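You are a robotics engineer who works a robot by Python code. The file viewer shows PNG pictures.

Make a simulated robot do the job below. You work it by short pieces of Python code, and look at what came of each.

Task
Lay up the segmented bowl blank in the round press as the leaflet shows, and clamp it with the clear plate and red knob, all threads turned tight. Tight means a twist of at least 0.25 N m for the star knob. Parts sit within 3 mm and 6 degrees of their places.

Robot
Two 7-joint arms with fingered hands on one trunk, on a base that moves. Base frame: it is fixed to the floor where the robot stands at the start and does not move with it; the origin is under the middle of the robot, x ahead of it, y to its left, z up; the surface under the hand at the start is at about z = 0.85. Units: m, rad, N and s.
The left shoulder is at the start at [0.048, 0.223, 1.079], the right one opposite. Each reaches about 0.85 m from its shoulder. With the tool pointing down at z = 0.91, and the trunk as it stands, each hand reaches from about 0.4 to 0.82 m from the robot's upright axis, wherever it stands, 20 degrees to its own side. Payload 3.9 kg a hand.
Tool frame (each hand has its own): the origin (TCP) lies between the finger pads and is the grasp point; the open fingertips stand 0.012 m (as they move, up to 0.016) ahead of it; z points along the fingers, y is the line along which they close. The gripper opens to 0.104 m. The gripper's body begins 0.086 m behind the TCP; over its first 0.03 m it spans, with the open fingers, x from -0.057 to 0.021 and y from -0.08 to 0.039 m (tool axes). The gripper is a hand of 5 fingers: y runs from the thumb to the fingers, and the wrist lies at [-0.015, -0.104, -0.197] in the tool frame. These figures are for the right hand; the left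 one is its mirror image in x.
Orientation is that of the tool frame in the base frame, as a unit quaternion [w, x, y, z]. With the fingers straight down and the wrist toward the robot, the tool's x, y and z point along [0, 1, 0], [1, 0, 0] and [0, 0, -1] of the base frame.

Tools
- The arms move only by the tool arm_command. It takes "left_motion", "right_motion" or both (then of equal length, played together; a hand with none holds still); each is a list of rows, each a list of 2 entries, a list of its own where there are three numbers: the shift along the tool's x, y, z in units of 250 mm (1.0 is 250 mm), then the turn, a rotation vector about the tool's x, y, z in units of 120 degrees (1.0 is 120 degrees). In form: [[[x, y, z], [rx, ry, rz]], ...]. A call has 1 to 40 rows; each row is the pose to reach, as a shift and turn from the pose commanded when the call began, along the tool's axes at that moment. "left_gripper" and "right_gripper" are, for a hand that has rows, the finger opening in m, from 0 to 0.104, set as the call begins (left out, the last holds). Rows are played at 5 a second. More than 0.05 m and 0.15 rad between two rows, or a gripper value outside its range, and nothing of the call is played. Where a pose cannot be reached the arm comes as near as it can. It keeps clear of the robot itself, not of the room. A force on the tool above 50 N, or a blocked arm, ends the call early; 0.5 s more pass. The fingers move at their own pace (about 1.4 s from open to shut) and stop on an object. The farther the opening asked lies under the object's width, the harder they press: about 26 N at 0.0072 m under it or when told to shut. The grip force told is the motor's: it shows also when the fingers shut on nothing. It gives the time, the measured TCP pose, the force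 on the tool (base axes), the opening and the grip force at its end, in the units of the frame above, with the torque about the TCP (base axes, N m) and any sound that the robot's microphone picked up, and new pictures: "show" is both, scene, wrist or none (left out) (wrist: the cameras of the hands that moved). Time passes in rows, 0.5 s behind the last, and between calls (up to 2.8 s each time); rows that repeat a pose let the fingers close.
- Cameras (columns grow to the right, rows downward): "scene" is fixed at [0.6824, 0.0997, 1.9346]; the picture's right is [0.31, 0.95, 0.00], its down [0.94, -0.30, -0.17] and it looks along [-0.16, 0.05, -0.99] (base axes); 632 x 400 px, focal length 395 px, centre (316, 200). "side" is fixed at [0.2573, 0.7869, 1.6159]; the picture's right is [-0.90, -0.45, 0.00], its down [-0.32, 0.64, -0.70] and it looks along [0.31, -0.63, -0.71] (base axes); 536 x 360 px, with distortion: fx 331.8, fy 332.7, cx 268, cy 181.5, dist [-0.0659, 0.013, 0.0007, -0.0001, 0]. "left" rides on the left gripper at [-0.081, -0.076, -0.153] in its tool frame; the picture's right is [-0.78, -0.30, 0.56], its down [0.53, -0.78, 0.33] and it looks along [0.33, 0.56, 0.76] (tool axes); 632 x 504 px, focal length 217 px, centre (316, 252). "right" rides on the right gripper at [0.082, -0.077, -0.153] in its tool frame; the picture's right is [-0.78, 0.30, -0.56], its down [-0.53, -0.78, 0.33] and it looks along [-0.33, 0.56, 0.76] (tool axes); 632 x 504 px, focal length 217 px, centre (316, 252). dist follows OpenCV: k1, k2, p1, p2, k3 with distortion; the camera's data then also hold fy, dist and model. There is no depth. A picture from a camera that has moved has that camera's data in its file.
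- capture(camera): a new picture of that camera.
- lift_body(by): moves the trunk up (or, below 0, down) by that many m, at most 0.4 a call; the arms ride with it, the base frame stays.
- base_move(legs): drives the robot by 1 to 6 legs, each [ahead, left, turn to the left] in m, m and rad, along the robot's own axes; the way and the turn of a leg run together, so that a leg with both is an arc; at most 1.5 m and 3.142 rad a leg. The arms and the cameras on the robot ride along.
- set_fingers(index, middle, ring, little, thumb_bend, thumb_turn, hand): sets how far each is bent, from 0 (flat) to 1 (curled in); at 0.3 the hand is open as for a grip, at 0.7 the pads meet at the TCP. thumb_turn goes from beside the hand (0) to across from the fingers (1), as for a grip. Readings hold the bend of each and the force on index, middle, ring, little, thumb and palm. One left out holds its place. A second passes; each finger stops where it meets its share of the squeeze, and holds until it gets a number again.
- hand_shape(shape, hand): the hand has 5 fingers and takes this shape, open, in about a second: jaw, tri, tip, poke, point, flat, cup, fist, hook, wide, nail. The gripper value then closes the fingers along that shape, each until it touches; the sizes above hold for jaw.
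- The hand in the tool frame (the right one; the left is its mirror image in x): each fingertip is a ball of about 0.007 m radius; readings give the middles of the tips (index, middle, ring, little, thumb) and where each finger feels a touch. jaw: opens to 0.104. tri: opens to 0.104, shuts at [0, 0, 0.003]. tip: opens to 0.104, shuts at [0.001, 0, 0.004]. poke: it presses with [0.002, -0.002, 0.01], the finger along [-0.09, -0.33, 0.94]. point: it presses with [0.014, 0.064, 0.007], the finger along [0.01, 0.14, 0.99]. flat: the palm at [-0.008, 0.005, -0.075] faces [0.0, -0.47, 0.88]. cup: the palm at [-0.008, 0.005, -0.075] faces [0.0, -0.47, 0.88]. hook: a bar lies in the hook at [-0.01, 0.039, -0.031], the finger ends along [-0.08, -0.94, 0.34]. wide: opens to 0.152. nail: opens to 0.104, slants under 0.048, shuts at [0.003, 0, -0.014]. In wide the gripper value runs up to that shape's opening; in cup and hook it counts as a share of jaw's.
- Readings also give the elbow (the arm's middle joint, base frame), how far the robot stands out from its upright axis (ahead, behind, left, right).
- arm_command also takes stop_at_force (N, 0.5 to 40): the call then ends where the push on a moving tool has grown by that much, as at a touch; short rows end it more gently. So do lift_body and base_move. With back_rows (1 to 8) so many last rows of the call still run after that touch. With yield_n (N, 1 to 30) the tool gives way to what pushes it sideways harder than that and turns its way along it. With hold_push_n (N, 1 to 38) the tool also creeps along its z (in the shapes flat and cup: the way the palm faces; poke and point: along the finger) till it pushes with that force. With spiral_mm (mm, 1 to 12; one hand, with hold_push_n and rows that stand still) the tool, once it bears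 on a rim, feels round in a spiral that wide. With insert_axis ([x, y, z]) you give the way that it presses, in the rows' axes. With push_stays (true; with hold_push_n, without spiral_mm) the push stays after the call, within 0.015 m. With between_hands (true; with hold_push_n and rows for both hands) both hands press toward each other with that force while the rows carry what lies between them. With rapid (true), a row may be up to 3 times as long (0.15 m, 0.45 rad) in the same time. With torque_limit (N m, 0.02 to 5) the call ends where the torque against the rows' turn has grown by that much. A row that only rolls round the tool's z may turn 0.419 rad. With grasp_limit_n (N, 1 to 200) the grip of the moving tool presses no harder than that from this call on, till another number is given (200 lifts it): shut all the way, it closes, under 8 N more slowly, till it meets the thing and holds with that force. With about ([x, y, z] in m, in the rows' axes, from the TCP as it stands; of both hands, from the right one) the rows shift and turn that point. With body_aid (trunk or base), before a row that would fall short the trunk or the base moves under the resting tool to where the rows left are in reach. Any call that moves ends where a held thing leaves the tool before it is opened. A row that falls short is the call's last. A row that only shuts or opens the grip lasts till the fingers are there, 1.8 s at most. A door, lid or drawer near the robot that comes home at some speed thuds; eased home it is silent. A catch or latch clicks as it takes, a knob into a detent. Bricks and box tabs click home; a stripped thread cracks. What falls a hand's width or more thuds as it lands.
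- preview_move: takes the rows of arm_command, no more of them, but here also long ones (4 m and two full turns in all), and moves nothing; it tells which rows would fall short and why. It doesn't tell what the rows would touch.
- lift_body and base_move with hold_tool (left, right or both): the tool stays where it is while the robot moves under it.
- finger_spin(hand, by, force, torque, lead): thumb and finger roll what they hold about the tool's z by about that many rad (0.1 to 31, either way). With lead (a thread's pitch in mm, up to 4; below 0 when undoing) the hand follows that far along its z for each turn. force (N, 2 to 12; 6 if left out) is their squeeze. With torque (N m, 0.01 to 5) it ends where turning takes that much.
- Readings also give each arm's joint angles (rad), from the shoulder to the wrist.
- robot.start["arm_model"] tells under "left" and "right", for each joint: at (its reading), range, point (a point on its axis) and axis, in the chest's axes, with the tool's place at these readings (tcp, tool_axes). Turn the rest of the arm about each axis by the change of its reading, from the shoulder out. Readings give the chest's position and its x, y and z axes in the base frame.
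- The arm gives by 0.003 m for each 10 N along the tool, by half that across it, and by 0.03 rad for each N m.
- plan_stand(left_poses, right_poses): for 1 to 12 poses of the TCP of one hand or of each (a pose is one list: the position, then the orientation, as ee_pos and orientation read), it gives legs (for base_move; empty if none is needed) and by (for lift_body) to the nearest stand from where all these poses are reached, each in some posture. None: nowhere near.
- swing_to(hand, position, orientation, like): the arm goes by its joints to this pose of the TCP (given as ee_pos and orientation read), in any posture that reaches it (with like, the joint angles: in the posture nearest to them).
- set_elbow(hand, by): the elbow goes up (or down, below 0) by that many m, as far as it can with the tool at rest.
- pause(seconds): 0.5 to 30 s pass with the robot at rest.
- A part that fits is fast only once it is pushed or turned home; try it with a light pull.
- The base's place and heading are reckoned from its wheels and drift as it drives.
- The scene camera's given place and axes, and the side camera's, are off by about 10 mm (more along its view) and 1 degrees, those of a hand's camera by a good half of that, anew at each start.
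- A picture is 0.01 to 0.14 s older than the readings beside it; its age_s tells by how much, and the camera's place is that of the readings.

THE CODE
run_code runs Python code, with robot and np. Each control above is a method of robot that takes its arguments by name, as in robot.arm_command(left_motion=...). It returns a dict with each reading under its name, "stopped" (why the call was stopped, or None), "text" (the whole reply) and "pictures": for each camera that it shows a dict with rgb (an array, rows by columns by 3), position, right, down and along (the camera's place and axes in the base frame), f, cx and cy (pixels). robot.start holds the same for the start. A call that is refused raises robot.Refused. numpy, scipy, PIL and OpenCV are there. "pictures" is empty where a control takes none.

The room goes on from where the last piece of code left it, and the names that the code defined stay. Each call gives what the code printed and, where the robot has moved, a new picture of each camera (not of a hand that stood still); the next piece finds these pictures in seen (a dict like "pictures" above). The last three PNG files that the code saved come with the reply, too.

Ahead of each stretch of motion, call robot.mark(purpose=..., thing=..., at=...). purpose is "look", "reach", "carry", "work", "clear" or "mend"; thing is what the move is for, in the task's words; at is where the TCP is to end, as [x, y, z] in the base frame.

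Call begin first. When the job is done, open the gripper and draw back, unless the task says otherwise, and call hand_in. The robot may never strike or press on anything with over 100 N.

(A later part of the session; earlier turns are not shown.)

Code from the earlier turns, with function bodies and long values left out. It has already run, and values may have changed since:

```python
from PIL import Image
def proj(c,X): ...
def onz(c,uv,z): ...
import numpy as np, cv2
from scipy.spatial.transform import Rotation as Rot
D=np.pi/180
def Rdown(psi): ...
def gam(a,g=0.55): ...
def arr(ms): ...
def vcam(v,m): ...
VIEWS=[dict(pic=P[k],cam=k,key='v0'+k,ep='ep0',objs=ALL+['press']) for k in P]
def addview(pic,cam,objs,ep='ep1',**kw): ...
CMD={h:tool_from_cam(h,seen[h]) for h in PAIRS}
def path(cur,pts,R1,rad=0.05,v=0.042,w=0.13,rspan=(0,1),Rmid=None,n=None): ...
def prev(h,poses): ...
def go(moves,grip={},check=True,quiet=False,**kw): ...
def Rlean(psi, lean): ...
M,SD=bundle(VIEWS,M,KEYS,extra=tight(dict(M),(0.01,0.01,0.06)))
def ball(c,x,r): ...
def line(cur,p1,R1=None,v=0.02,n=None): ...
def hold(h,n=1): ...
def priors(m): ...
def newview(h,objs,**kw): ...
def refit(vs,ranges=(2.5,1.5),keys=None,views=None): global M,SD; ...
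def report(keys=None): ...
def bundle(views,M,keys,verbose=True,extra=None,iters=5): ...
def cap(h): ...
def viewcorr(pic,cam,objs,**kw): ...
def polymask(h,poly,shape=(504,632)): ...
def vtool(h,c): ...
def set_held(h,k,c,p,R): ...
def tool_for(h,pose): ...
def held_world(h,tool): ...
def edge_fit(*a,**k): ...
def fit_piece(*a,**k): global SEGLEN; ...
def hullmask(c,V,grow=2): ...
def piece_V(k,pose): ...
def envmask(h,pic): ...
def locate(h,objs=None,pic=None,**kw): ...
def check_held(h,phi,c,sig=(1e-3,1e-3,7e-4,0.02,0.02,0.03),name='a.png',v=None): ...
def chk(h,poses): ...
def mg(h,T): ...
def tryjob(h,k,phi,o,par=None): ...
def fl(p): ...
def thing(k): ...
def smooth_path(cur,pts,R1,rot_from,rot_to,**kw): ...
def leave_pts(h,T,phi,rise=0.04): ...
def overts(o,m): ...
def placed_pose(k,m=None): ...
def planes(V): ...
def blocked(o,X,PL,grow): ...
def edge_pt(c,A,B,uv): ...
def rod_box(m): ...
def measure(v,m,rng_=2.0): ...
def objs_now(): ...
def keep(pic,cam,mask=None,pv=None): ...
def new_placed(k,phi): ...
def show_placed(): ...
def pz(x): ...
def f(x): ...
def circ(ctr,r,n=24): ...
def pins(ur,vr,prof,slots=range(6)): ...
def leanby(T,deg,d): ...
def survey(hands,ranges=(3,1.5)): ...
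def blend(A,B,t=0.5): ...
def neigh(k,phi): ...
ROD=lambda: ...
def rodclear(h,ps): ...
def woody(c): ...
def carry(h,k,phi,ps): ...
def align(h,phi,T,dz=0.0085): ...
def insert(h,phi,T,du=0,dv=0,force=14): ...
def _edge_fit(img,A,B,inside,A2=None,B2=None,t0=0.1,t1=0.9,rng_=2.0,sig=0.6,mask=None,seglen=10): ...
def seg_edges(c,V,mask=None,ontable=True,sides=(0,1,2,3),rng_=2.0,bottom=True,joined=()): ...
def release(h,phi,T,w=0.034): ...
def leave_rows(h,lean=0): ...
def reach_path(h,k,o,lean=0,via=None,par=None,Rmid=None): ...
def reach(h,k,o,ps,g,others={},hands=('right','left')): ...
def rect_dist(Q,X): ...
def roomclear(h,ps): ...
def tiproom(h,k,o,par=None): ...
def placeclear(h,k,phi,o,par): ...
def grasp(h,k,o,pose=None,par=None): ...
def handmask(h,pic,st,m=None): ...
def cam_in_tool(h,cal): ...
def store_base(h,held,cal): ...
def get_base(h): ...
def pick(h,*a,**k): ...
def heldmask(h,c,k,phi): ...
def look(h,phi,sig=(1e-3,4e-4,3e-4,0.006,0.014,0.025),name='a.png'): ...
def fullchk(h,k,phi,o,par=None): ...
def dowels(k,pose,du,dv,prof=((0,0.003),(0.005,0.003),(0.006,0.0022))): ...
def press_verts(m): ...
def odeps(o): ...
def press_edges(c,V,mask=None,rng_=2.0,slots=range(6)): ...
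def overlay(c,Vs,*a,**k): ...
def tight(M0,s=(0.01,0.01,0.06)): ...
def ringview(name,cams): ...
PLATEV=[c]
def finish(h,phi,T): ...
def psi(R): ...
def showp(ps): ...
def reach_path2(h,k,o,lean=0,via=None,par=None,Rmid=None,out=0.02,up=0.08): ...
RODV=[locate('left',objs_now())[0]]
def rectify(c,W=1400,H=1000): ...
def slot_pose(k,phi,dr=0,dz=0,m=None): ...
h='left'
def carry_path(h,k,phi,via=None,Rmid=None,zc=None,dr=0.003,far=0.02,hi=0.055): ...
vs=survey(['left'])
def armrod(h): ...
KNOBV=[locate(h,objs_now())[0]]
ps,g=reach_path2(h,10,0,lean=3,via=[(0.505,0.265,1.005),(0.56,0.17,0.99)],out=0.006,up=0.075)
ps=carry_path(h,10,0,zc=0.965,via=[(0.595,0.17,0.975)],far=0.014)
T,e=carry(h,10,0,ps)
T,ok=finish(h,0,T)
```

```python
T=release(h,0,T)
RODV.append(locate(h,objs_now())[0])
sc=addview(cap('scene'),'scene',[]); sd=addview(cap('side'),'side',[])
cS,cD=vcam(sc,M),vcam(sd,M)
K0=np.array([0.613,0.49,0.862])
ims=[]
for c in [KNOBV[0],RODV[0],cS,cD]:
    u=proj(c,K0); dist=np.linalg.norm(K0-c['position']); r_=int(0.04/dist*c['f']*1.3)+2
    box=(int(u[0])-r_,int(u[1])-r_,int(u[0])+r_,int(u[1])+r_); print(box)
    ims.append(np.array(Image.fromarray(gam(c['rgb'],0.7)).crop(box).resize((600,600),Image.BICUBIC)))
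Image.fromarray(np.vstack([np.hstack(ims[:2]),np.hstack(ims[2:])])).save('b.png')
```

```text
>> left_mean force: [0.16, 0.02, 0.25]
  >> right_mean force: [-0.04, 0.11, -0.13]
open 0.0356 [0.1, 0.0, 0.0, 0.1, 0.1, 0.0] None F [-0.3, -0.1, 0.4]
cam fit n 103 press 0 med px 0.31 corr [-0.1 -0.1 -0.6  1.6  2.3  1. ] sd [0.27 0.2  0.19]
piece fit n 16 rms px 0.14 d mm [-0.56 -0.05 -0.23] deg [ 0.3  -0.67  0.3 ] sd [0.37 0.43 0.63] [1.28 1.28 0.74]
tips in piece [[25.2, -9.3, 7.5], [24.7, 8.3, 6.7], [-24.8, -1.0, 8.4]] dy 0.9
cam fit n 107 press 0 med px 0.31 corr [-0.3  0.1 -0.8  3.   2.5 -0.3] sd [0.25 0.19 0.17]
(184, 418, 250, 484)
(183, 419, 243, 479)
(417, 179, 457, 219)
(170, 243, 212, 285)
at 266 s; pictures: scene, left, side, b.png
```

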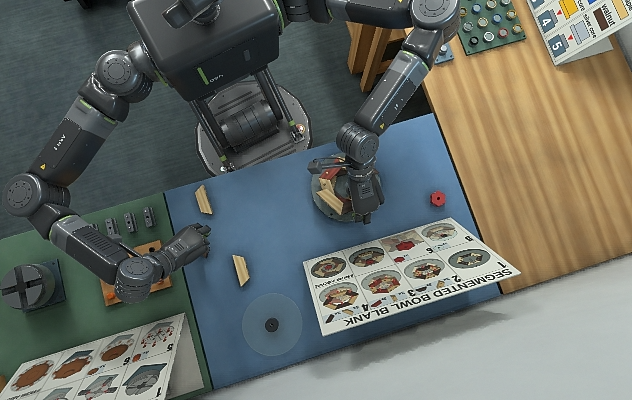

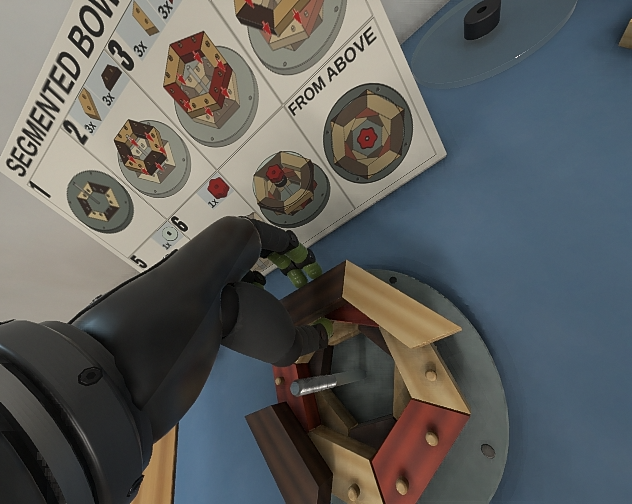

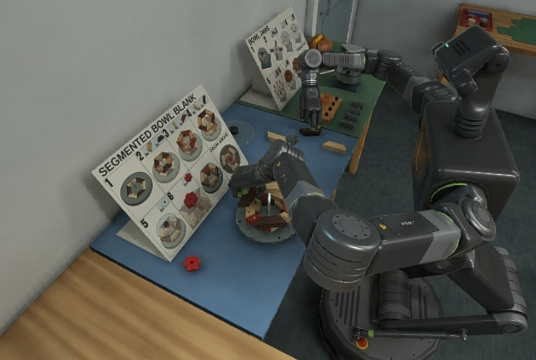

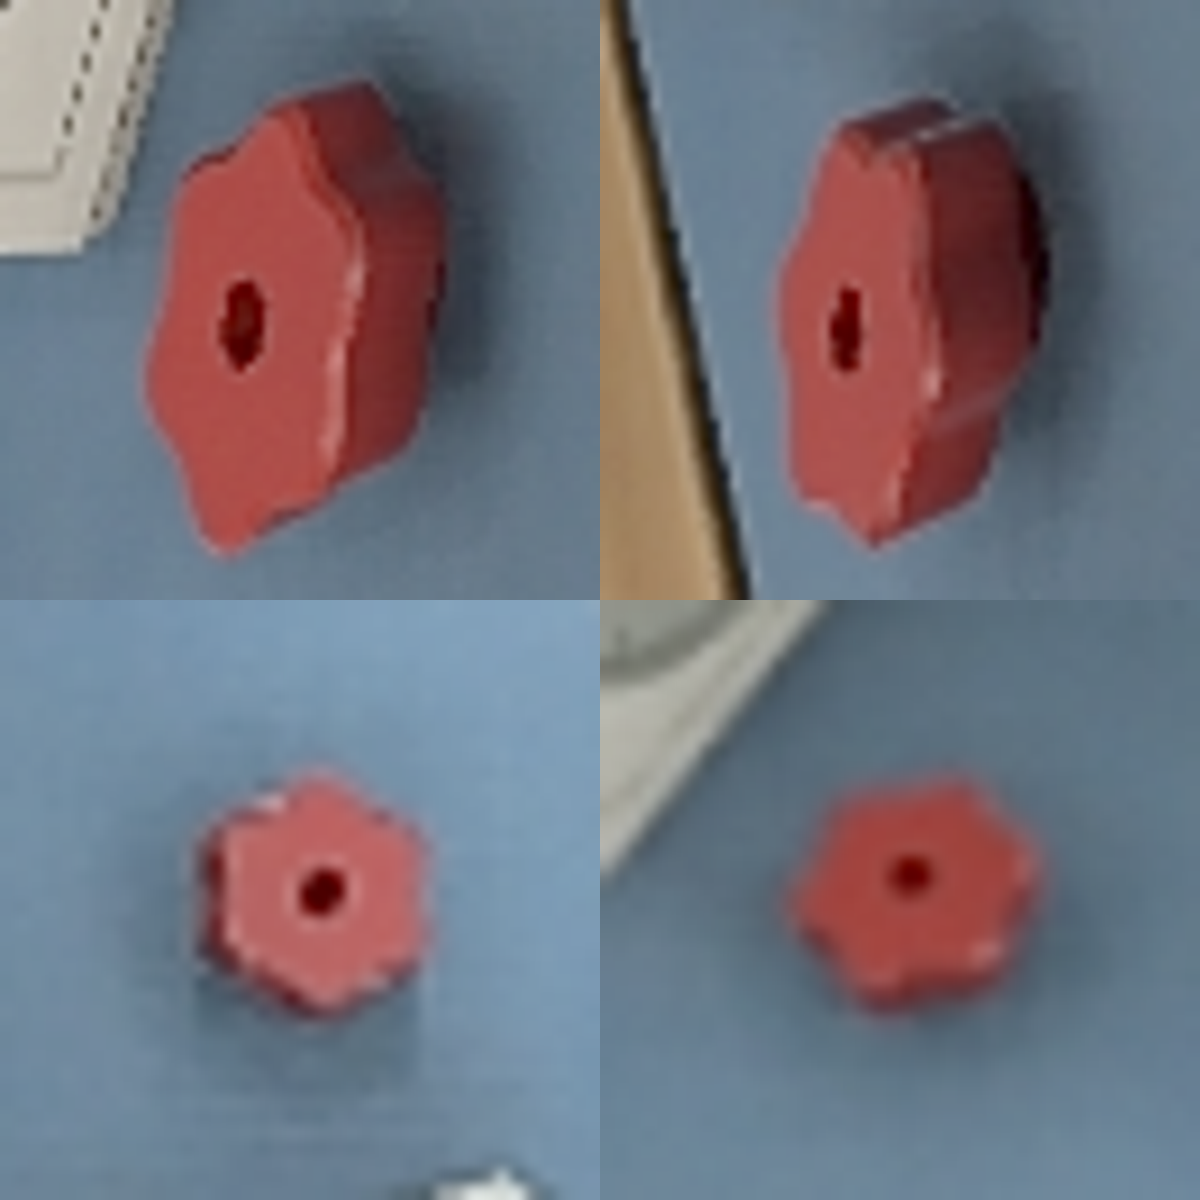

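```python
cams=[KNOBV[0],RODV[0],cS,cD]; uv=[(210.7,453.6),(207.6,451.9),(438.5,198.5),(191.7,262.2)]
from scipy.optimize import least_squares
f=lambda X:np.concatenate([proj(c,X)-u for c,u in zip(cams,uv)])
s=least_squares(f,K0); KT=s.x; print(KT,s.fun.round(2))
lobes=[(184+x*.11,418+y*.11) for x,y in [(290,108),(362,240),(332,490),(225,555),(147,380),(183,183)]]
L=onz(cams[0],np.array(lobes),KT[2]); d=L[:,:2]-KT[:2]; print(np.linalg.norm(d,axis=1).round(4),np.degrees(np.arctan2(d[:,1],d[:,0])).round(1))
def star(ctr,z,R,A,t0,n=72):
    t=np.linspace(0,2*np.pi,n+1); r=R+A*np.cos(6*(t-t0)); return np.c_[ctr[0]+r*np.cos(t),ctr[1]+r*np.sin(t),np.full(n+1,z)]
```

```text
[0.6129 0.4893 0.8708] [ 0.37 -0.37 -0.46  0.29  0.16  0.3  -0.26  0.29]
[0.0215 0.023  0.0238 0.0212 0.0204 0.0206] [ -84.7 -139.4  162.7  109.2   38.2  -19.7]
at 266 s; pictures: none, as the robot has not moved
```

```python
h='left'
ps,pts=leave_rows(h,0)
WAITL=(np.array([0.575,0.55,0.985]),Rdown(15*D))
ps+=smooth_path(ps[-1],[pts[0],CMD[h][0]+[0.004,0.0,0.07],WAITL[0]],WAITL[1],0.06,0.0,rad=0.04)
print(len(ps),rodclear(h,ps),roomclear(h,ps),prev(h,ps)); showp(ps)
gK=(np.r_[KT[:2],0.865],Rdown(70*D))
print(prev(h,ps+smooth_path(WAITL,[gK[0]+[0,0,0.06],gK[0]],gK[1],0,0.04)),roomclear(h,[gK]))
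assert min(rodclear(h,ps))>8
robot.mark(purpose='clear',thing=thing(10),at=fl(WAITL[0]))
r=go({h:ps})
vs=survey(['right','left']); KNOBV.append(vcam(vs[1],M))
h='right'; T=vtool(h,vcam(vs[0],M)); g=grasp(h,6,1)
print('to go',((g[0]-T[0])*1e3).round(1),(Rot.from_matrix(g[1]@T[1].T).as_rotvec()/D).round(2))
robot.mark(purpose='reach',thing=thing(6),at=fl(g[0]))
pick(h,6,1,T)
ps=carry_path(h,6,240,zc=0.96,far=0.02)
print(len(ps),rodclear(h,ps),roomclear(h,ps),prev(h,ps)); showp(ps)
```

```text
13 [14, 17, 21, 32, 44, 67, 98, 132, 167, 193, 215, 233, 240] [ 80. 474. 280.] every row is in reach
[([0.569, 0.259, 0.918], 0), ([0.569, 0.259, 0.925], 0), ([0.57, 0.259, 0.935], 0), ([0.572, 0.259, 0.964], 0), ([0.572, 0.282, 0.985], 1), ([0.573, 0.32, 0.985], 3), ([0.573, 0.359, 0.985], 5), ([0.574, 0.397, 0.985], 7), ([0.574, 0.435, 0.985], 9), ([0.574, 0.473, 0.985], 12), ([0.575, 0.512, 0.985], 14), ([0.575, 0.54, 0.985], 15), ([0.575, 0.55, 0.985], 15)]
every row is in reach [  5. 619. 223.]
left rows 13 t 269.5 at [0.5734 0.5515 0.9856] err mm [-1.6  1.5  0.6] rot [-0.4   0.03  0.23] F [-0.2, -0.7, -0.4] M [-0.05, 0.01, -0.01] w 0.0356 0.0
Traceback (most recent call last):
  File "code118", line 11, in <module>
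    vs=survey(['right','left']); KNOBV.append(vcam(vs[1],M))
  File "code49", line 25, in survey
    refit(vs,ranges); show_placed()
    ~~~~~^^^^^^^^^^^
  File "code25", line 14, in refit
    M,SD=bundle(views or VIEWS,M,keys or KEYS,extra=tight(dict(M),(0.01,0.01,0.06)),verbose=r_==ranges[-1])
         ~~~~~~^^^^^^^^^^^^^^^^^^^^^^^^^^^^^^^^^^^^^^^^^^^^^^^^^^^^^^^^^^^^^^^^^^^^^^^^^^^^^^^^^^^^^^^^^^^^
  File "code26", line 30, in bundle
    for o,E in v['E'].items():
               ~^^^^^
KeyError: 'E'
at 269 s; pictures: scene, left, side
```

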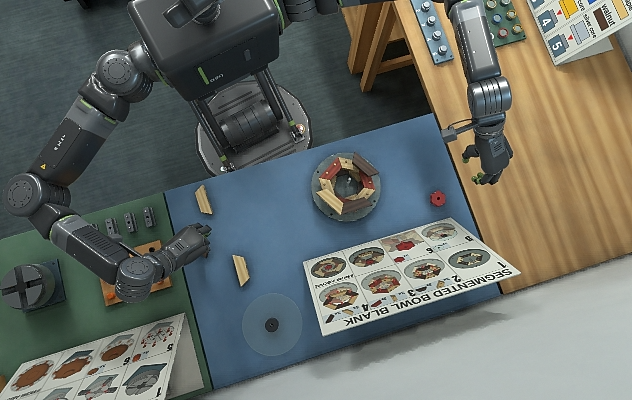

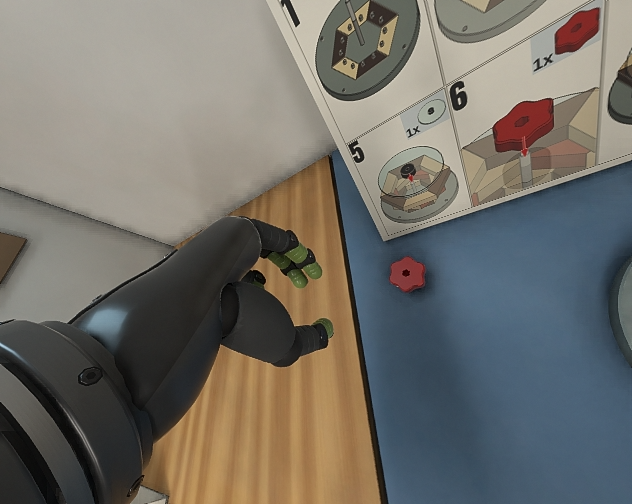

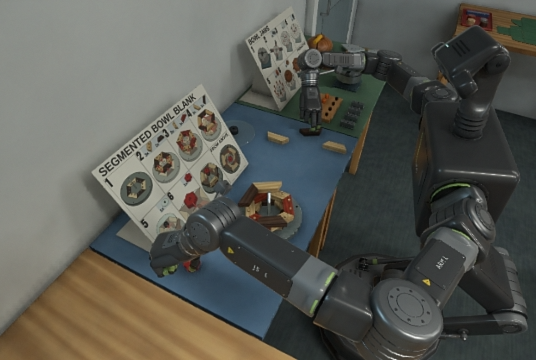

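```python
VIEWS[:]=[v for v in VIEWS if 'E' in v]
vs=survey(['right','left']); KNOBV.append(vcam(vs[1],M))
h='right'; T=vtool(h,vcam(vs[0],M)); g=grasp(h,6,1)
print('to go',((g[0]-T[0])*1e3).round(1),(Rot.from_matrix(g[1]@T[1].T).as_rotvec()/D).round(2))
robot.mark(purpose='reach',thing=thing(6),at=fl(g[0]))
pick(h,6,1,T)
ps=carry_path(h,6,240,zc=0.96,far=0.02)
print(len(ps),rodclear(h,ps),roomclear(h,ps),prev(h,ps)); showp(ps)
```

```text
n 5933 median px 0.096 rms 0.214
placed #8 at 240: u 0.0 v 0.1 z 0.3 mm yaw 1.4 deg sd [0.1 0.1 0.1]
placed #11 at 180: u -0.2 v 0.5 z 0.1 mm yaw 1.5 deg sd [0.  0.1 0.1]
placed #3 at 0: u -0.1 v -0.2 z 0.2 mm yaw 0.3 deg sd [0.1 0.1 0.1]
placed #14 at 60: u 0.2 v 0.2 z 0.2 mm yaw 0.1 deg sd [0.1 0.1 0.1]
placed #17 at 300: u -0.0 v -0.0 z -0.0 mm yaw 0.2 deg sd [0.1 0.2 0.1]
placed #5 at 120: u 0.2 v 0.0 z 0.2 mm yaw 0.5 deg sd [0.1 0.2 0.1]
placed #13 at 210: u 0.2 v -0.9 z 0.9 mm yaw 1.1 deg sd [0.1 0.1 0.1]
placed #15 at 270: u 0.2 v 0.2 z 0.9 mm yaw 1.0 deg sd [0.1 0.1 0.1]
placed #18 at 90: u 0.4 v 1.2 z 0.9 mm yaw -0.8 deg sd [0.1 0.1 0.1]
placed #4 at 150: u -0.2 v 0.1 z 0.9 mm yaw 0.2 deg sd [0.1 0.1 0.1]
placed #7 at 330: u -0.4 v 0.0 z 0.7 mm yaw -0.5 deg sd [0.2 0.2 0.1]
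placed #1 at 30: u -0.6 v 0.3 z 0.9 mm yaw -0.0 deg sd [0.1 0.1 0.1]
placed #16 at 300: u 0.2 v 0.1 z 0.8 mm yaw 0.6 deg sd [0.1 0.1 0.1]
placed #9 at 120: u 0.0 v -0.4 z 1.2 mm yaw 0.6 deg sd [0.2 0.4 0.2]
placed #10 at 0: u -0.8 v 0.2 z 1.0 mm yaw -0.0 deg sd [0.2 0.4 0.2]
to go [  1.9   1.1 -29.2] [-0.29 -0.06  0.35]
right rows 6 t 271.1 at [ 0.5349 -0.1621  0.8642] err mm [-1.3 -0.2  0.5] rot [-0.06  0.19 -0.13] F [-1.1, 0.1, -0.5] M [-0.01, 0.0, 0.04] w 0.0365 0.0
cam fit n 68 press 0 med px 0.15 corr [ 0.2 -0.  -0.3  1.3  0.5  0.4] sd [0.23 0.29 0.3 ]
grasp error mm (tool) [ 1.2  0.6 -1. ]
  >> left_mean force: [-0.23, 0.17, -0.16]
  >> right_mean force: [-0.33, -0.01, 0.24]
w 0.0223 [3.6, 5.0, 0.1, 0.0, 8.6, 0.0] [[0.0093, 0.0125, 0.0036], [-0.0081, 0.0133, 0.004], None, None, [-0.0002, -0.0132, 0.003]] F [-0.33, -0.01, 0.24]
cam fit n 62 press 0 med px 0.12 corr [-1.  -0.3  0.2  2.9  1.  -0.2] sd [0.33 0.35 0.46]
piece fit n 17 rms px 0.34 d mm [-0.36  0.64  0.01] deg [-0.08 -0.63  0.03] sd [0.16 0.28 0.2 ] [0.45 0.63 0.36]
held 6 origin in tool mm [-1.8 -0.7 12.6]
17 [374, 374, 369, 340, 302, 265, 229, 195, 160, 125, 93, 63, 40, 31, 26, 22, 21] [162. 135. 251.] every row is in reach
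[([0.536, -0.162, 0.873], 120), ([0.536, -0.162, 0.902], 120), ([0.535, -0.157, 0.94], 116), ([0.529, -0.127, 0.961], 110), ([0.521, -0.089, 0.962], 104), ([0.513, -0.051, 0.964], 97), ([0.506, -0.015, 0.965], 90), ([0.498, 0.022, 0.966], 84), ([0.49, 0.06, 0.967], 77), ([0.483, 0.098, 0.968], 70), ([0.475, 0.136, 0.97], 65), ([0.468, 0.174, 0.969], 61), ([0.468, 0.198, 0.957], 60), ([0.471, 0.203, 0.949], 60), ([0.471, 0.204, 0.944], 60), ([0.472, 0.205, 0.939], 60), ([0.472, 0.205, 0.937], 60)]
at 272 s; pictures: scene, right, side, c.png, b.png
```

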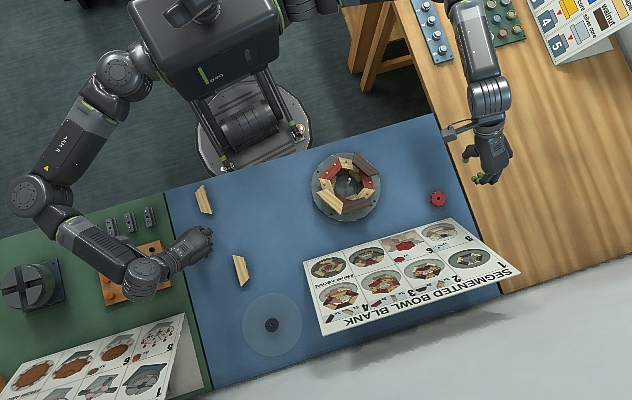

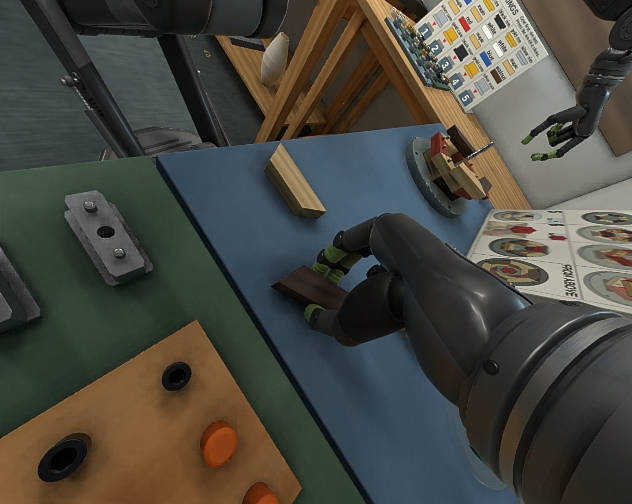

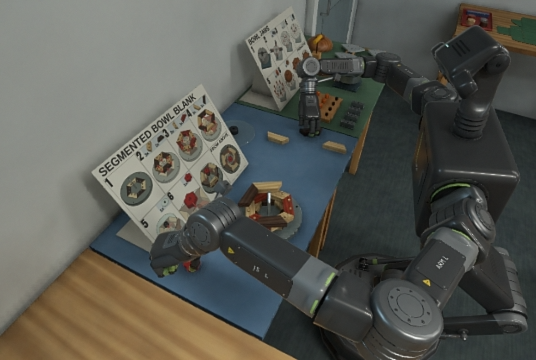

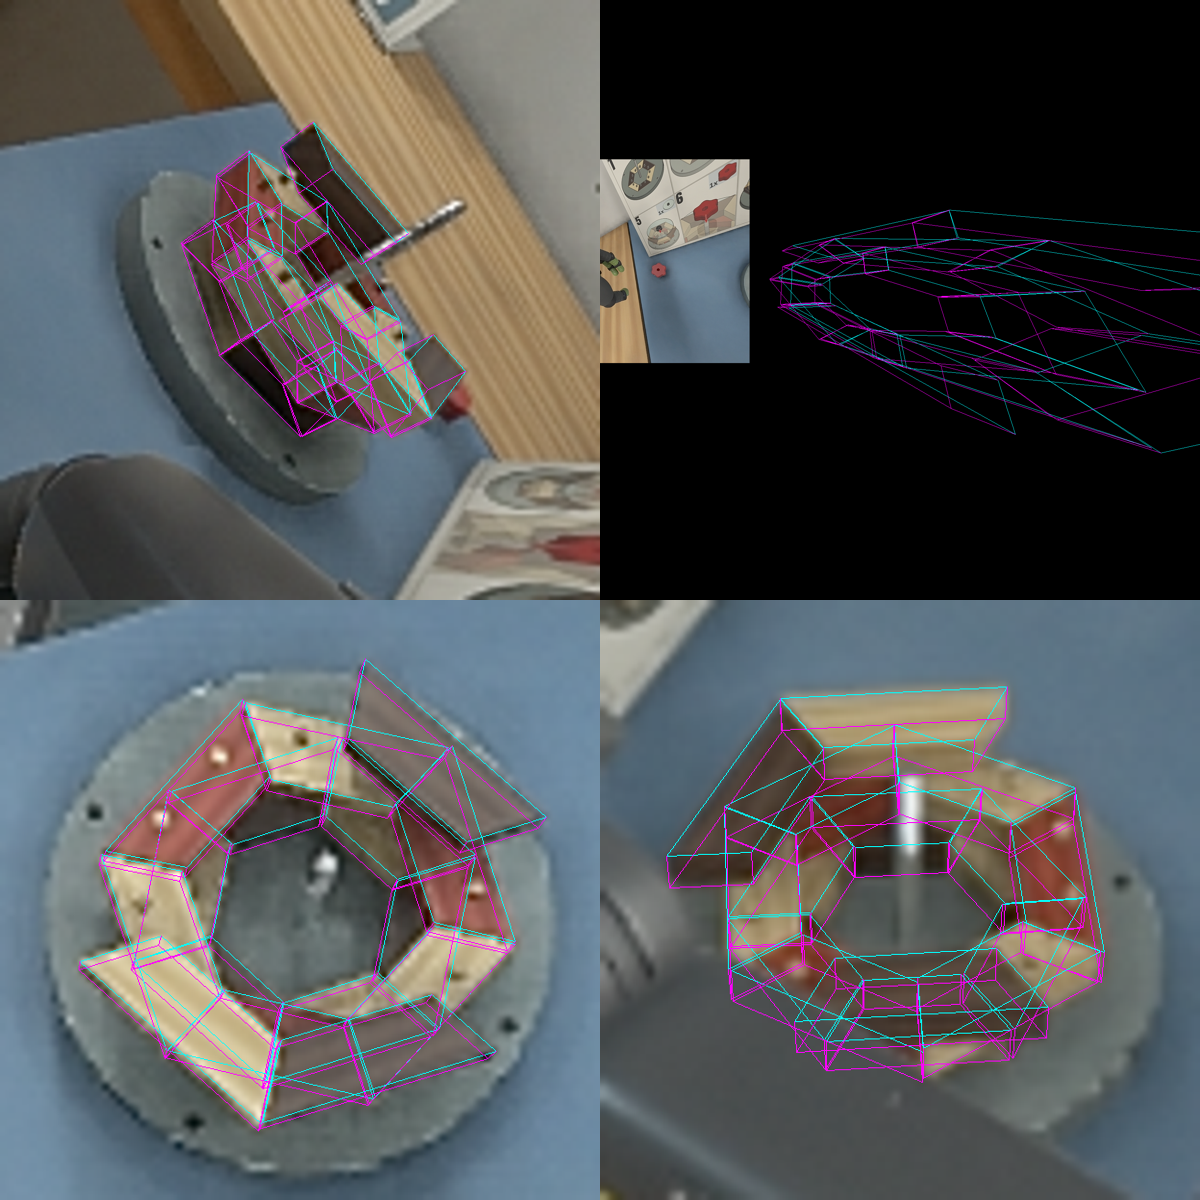

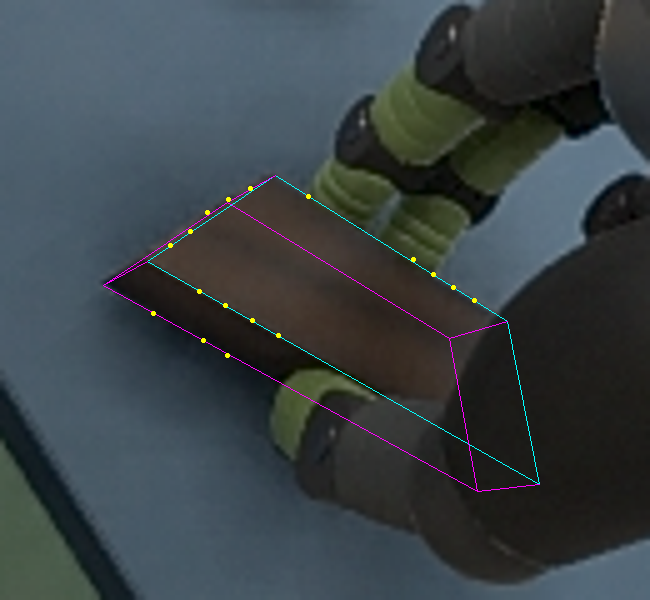

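```python
T,e=carry(h,6,240,ps)
```

```text
right rows 17 t 276.2 at [0.471  0.2061 0.9371] err mm [-1.3  1.  -0.2] rot [-0.23 -0.17  0.11] F [0.4, -0.5, -0.6] M [-0.02, 0.02, 0.02] w 0.021 15.6
cam fit n 37 press 2 med px 0.08 corr [ 0.2  0.5 -0.6  1.2 -0.6  1.9] sd [0.52 0.5  0.27]
piece fit n 22 rms px 0.26 d mm [-0.66  0.16 -0.03] deg [ 0.02 -0.41 -0.28] sd [0.19 0.21 0.28] [0.34 0.55 0.36]
piece vs slot (u,v,z) mm [ 2.78 -1.46 21.06] [ 0.18 -0.46 -0.2 ]
held 6 origin in tool mm [-1.9 -0.1 12.7]
at 276 s; pictures: scene, right, side, a.png
```

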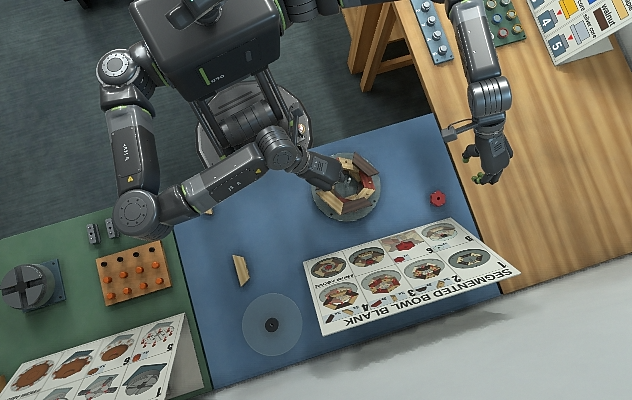

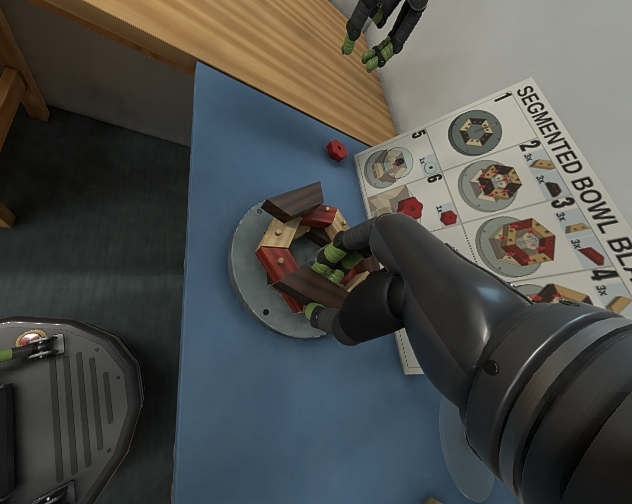

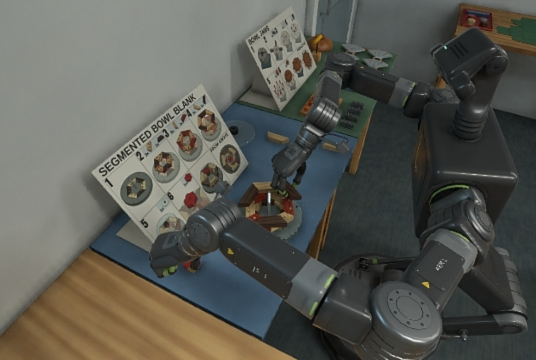

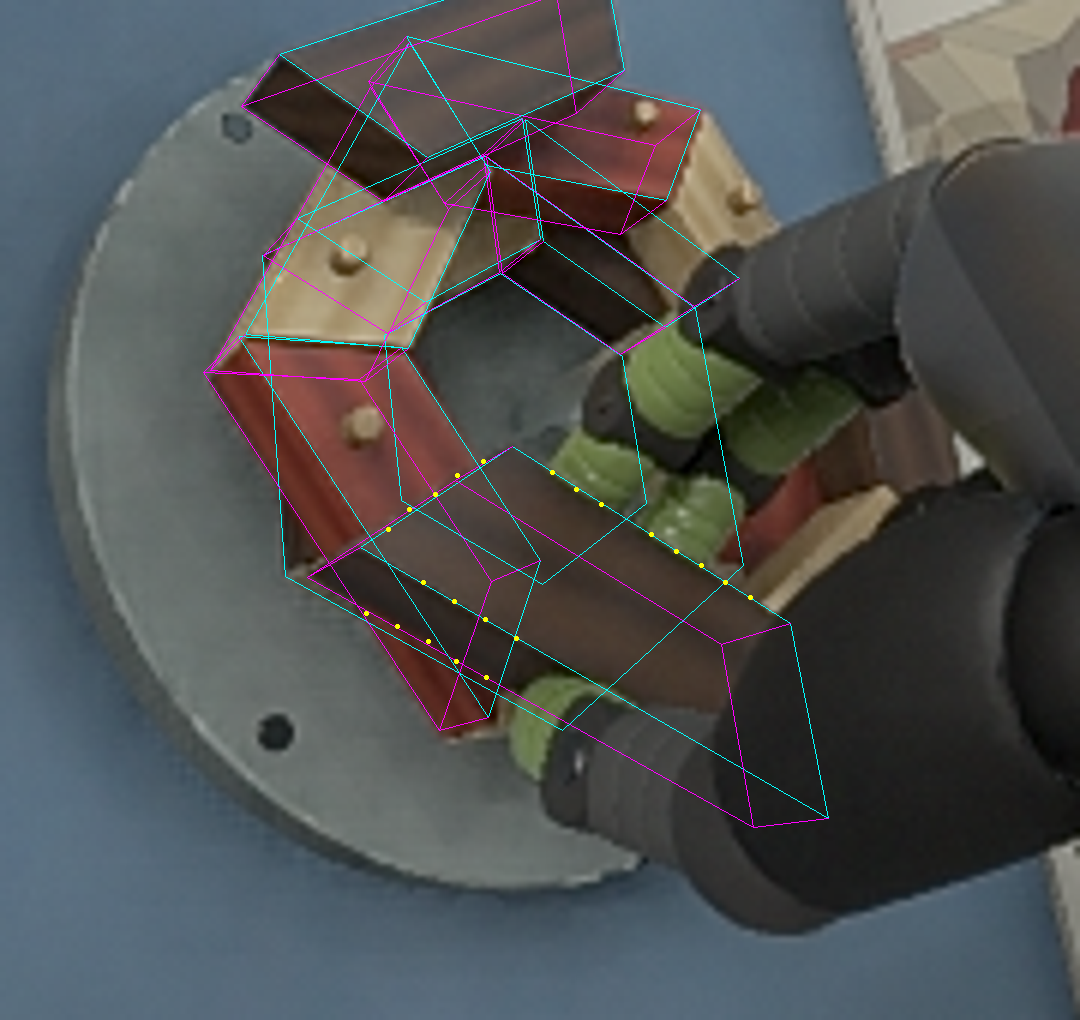

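```python
T,ok=finish(h,240,T)
```

```text
right rows 5 t 277.6 at [0.4733 0.2069 0.9229] err mm [ 0.1 -0.  -1.9] rot [-0.2  -0.05 -0.13] F [-0.6, 0.2, -0.5] M [0.01, 0.01, -0.03] w 0.021 16.0
[6.7, 7.8, 0.0, 0.0, 14.6, 0.0] [[0.0087, 0.013, 0.0042], [-0.0093, 0.0129, 0.0035], None, None, [0.0001, -0.0127, 0.003]]
cam fit n 42 press 4 med px 0.18 corr [ 1.1 -0.7 -1.2  1.1 -1.8  1.7] sd [0.46 0.45 0.26]
piece fit n 22 rms px 0.18 d mm [-0.71 -0.05 -0.05] deg [ 0.11 -0.24 -0.38] sd [0.19 0.21 0.28] [0.32 0.5  0.32]
piece vs slot (u,v,z) mm [ 0.02 -0.42  8.14] [ 0.08  0.06 -0.23]
held 6 origin in tool mm [-1.8 -0.1 12.7]
right rows 7 t 279.4 at [0.4738 0.2055 0.9167] err mm [ 0.5 -1.2  1.5] rot [-0.05 -0.18  0.24] F [-0.2, -0.4, 4.0] M [-0.01, 0.01, -0.01] w 0.021 16.5
[7.0, 8.2, 0.1, 0.1, 15.6, 0.1] [[0.0096, 0.0129, 0.004], [-0.0089, 0.0127, 0.0037], None, None, [-0.001, -0.0128, 0.0031]] F slot [0.4463 0.0279 4.    ]
cam fit n 42 press 4 med px 0.14 corr [ 0.3 -1.  -0.6  1.5 -2.3  0.4] sd [0.43 0.43 0.25]
piece fit n 23 rms px 0.16 d mm [-0.86  0.01  0.01] deg [ 0.68 -0.15 -0.51] sd [0.3  0.26 0.51] [0.59 0.49 0.34]
piece vs slot (u,v,z) mm [0.36 0.25 1.1 ] [0.6  0.15 0.18]
held 6 origin in tool mm [-1.9  0.1 12.6]
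open 0.0329 [0.1, 0.0, 0.0, 0.1, 0.0, 0.1] None F [-0.2, -0.3, 0.0]
cam fit n 46 press 4 med px 0.13 corr [ 0.4 -0.1 -0.7  0.9 -1.7  1.1] sd [0.43 0.44 0.25]
piece fit n 23 rms px 0.11 d mm [-0.42  0.32  0.45] deg [ 0.62 -0.    0.04] sd [0.33 0.27 0.56] [0.6  0.51 0.35]
tips in piece [[-24.2, -10.6, 9.5], [-23.4, 6.8, 9.5], [25.5, -1.4, 9.6]] dy 1.1
at 282 s; pictures: scene, right, side, a.png
```

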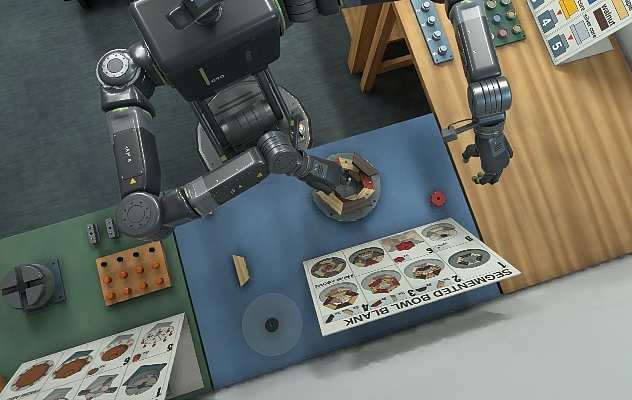

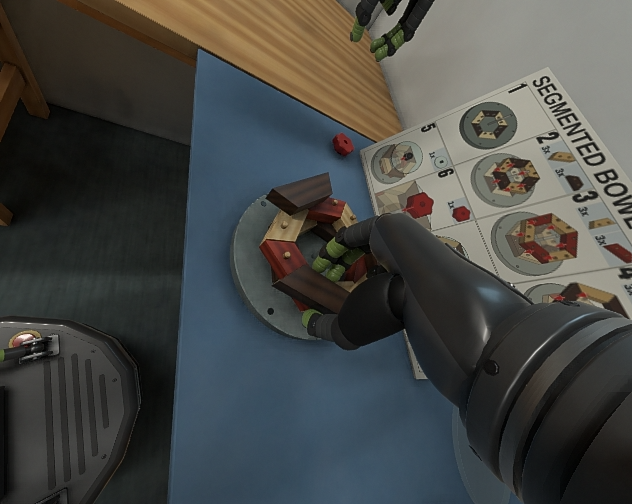

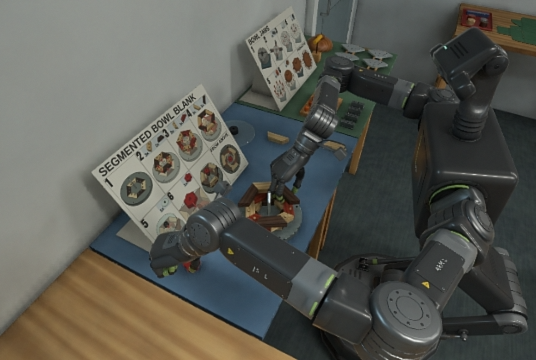

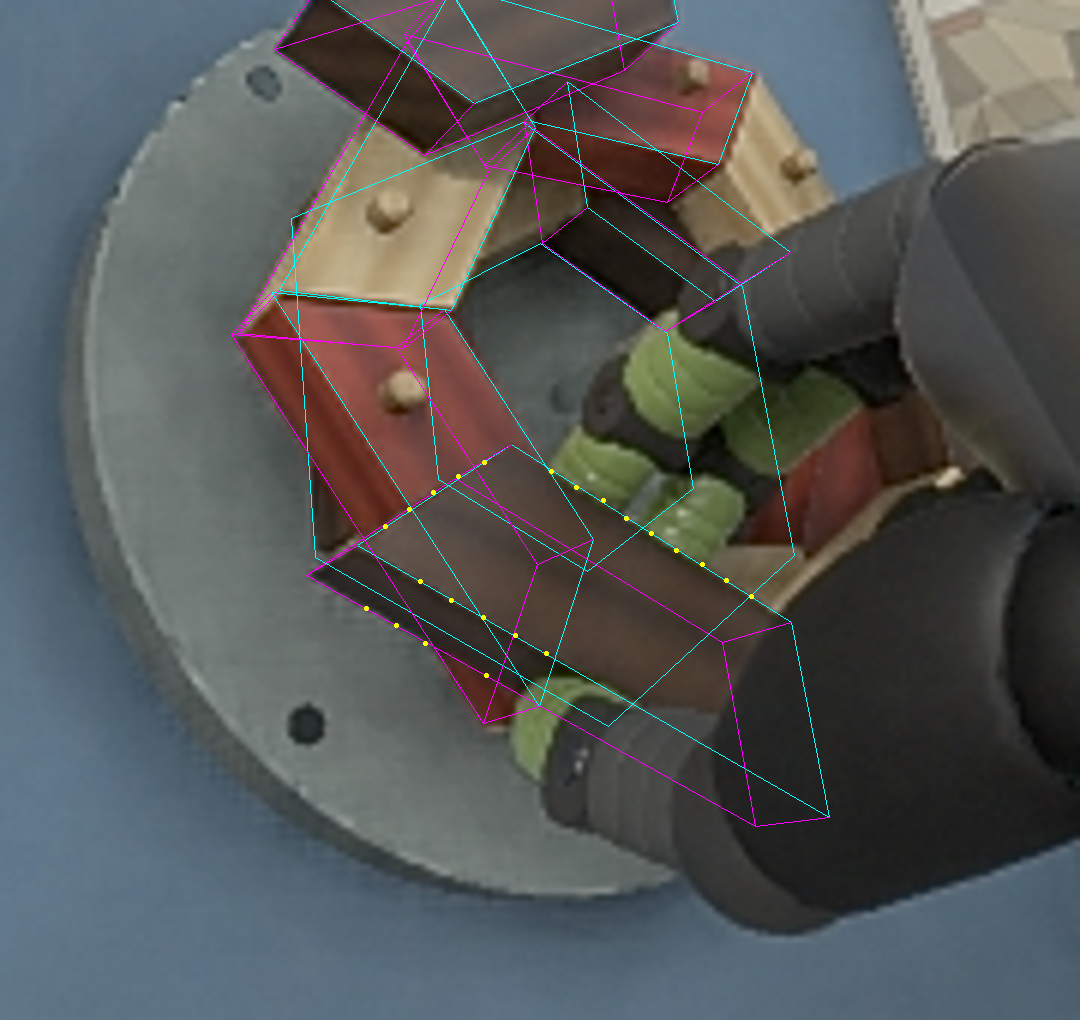

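```python
ps,g=reach_path2(h,12,1,lean=3,out=0.025,up=0.06)
print(len(ps),rodclear(h,ps),roomclear(h,ps),prev(h,ps),tiproom(h,12,1)); showp(ps)
assert min(rodclear(h,ps))>8
T=reach(h,12,1,ps,g,hands=('right',)); PLATEV.append(locate(h,objs_now())[0])
pick(h,12,1,T)
ps=carry_path(h,12,180,zc=0.965,via=[(0.47,0.12,0.985),(0.425,0.20,0.985)],far=0.016)
print(len(ps),rodclear(h,ps),roomclear(h,ps),prev(h,ps)); showp(ps)
```

```text
15 [14, 17, 23, 39, 68, 95, 124, 157, 193, 229, 267, 302, 307, 307, 307] [107. 115. 200.] every row is in reach (np.float64(155.3), 2)
[([0.474, 0.208, 0.92], 60), ([0.474, 0.207, 0.927], 60), ([0.473, 0.206, 0.937], 60), ([0.469, 0.2, 0.966], 60), ([0.474, 0.165, 0.974], 61), ([0.497, 0.132, 0.97], 65), ([0.52, 0.099, 0.966], 69), ([0.543, 0.065, 0.961], 73), ([0.565, 0.032, 0.957], 78), ([0.588, -0.001, 0.953], 82), ([0.611, -0.035, 0.948], 86), ([0.632, -0.066, 0.937], 90), ([0.635, -0.071, 0.908], 91), ([0.635, -0.071, 0.898], 91), ([0.635, -0.071, 0.893], 91)]
right rows 15 t 285.3 at [ 0.6356 -0.0712  0.8917] err mm [ 0.2 -0.6 -1. ] rot [-0.2   0.16  0.26] F [-1.2, -0.2, 0.2] M [-0.02, 0.02, -0.01] w 0.0348 0.0
n 6079 median px 0.096 rms 0.215
placed #8 at 240: u 0.1 v 0.1 z 0.3 mm yaw 1.4 deg sd [0.1 0.1 0.1]
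placed #11 at 180: u -0.2 v 0.5 z 0.1 mm yaw 1.5 deg sd [0.  0.1 0.1]
placed #3 at 0: u -0.1 v -0.2 z 0.2 mm yaw 0.3 deg sd [0.1 0.1 0.1]
placed #14 at 60: u 0.2 v 0.2 z 0.2 mm yaw 0.1 deg sd [0.1 0.1 0.1]
placed #17 at 300: u -0.0 v 0.0 z -0.1 mm yaw 0.1 deg sd [0.1 0.2 0.1]
placed #5 at 120: u 0.2 v -0.0 z 0.2 mm yaw 0.5 deg sd [0.1 0.2 0.1]
placed #13 at 210: u 0.2 v -0.8 z 0.9 mm yaw 1.1 deg sd [0.1 0.1 0.1]
placed #15 at 270: u 0.2 v 0.2 z 0.9 mm yaw 1.0 deg sd [0.1 0.1 0.1]
placed #18 at 90: u 0.4 v 1.1 z 0.9 mm yaw -0.8 deg sd [0.1 0.1 0.1]
placed #4 at 150: u -0.2 v 0.1 z 0.9 mm yaw 0.2 deg sd [0.1 0.1 0.1]
placed #7 at 330: u -0.2 v -0.0 z 0.6 mm yaw -0.3 deg sd [0.2 0.2 0.1]
placed #1 at 30: u -0.6 v 0.2 z 0.9 mm yaw -0.0 deg sd [0.1 0.1 0.1]
placed #16 at 300: u 0.2 v 0.1 z 0.9 mm yaw 0.6 deg sd [0.1 0.1 0.1]
placed #9 at 120: u -0.0 v -0.5 z 1.2 mm yaw 0.5 deg sd [0.2 0.3 0.1]
placed #10 at 0: u -0.7 v 0.2 z 1.1 mm yaw 0.0 deg sd [0.2 0.3 0.2]
placed #6 at 240: u -0.3 v 0.7 z 0.9 mm yaw 0.3 deg sd [0.2 0.3 0.2]
to go [ -0.1   2.9 -31.2] [ 0.2  -0.17 -0.22]
cam fit n 90 press 2 med px 0.15 corr [ 0.8  0.5 -3.6 -0.6  0.6  1.3] sd [0.31 0.13 0.23]
right rows 6 t 287.1 at [ 0.6367 -0.0678  0.8627] err mm [ 1.3  2.8 -1. ] rot [ 0.16 -0.02 -0.22] F [0.1, -0.4, 0.3] M [0.01, 0.01, 0.01] w 0.0348 0.0
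cam fit n 70 press 2 med px 0.15 corr [ 0.5  0.4 -1.4  0.2 -2.1 -3.2] sd [0.39 0.17 0.2 ]
grasp error mm (tool) [-1.3  1.8 -0.1]
  >> left_mean force: [0.13, 0.09, -0.07]
  >> right_mean force: [0.11, -0.25, 0.16]
w 0.0224 [6.2, 7.0, 0.0, 0.0, 13.4, 0.0] [[0.0092, 0.0126, 0.0038], [-0.0096, 0.0125, 0.0036], None, None, [-0.0013, -0.013, 0.0029]] F [0.11, -0.25, 0.16]
cam fit n 67 press 2 med px 0.10 corr [-0.6  0.7 -0.6  1.6 -0.4 -1.4] sd [0.43 0.17 0.22]
piece fit n 8 rms px 0.54 d mm [-0.54 -4.06 -0.01] deg [0.04 0.54 6.26] sd [0.24 0.3  0.2 ] [0.44 0.8  0.55]
held 12 origin in tool mm [ 4.8 -2.3 12.2]
20 [307, 307, 303, 281, 253, 229, 206, 183, 159, 138, 118, 100, 84, 71, 51, 38, 29, 24, 20, 19] [111. 107. 200.] every row is in reach
[([0.636, -0.07, 0.874], 91), ([0.636, -0.07, 0.905], 90), ([0.632, -0.066, 0.946], 83), ([0.614, -0.044, 0.967], 76), ([0.592, -0.02, 0.97], 69), ([0.573, 0.003, 0.973], 61), ([0.554, 0.024, 0.975], 54), ([0.535, 0.045, 0.977], 46), ([0.517, 0.066, 0.979], 39), ([0.499, 0.087, 0.982], 32), ([0.481, 0.109, 0.983], 24), ([0.464, 0.133, 0.985], 17), ([0.447, 0.161, 0.985], 9), ([0.432, 0.194, 0.984], 2), ([0.428, 0.234, 0.976], -5), ([0.436, 0.255, 0.958], -6), ([0.44, 0.255, 0.949], -6), ([0.441, 0.255, 0.943], -6), ([0.442, 0.255, 0.939], -6), ([0.443, 0.255, 0.937], -6)]
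at 288 s; pictures: scene, right, side, c.png, b.png
```

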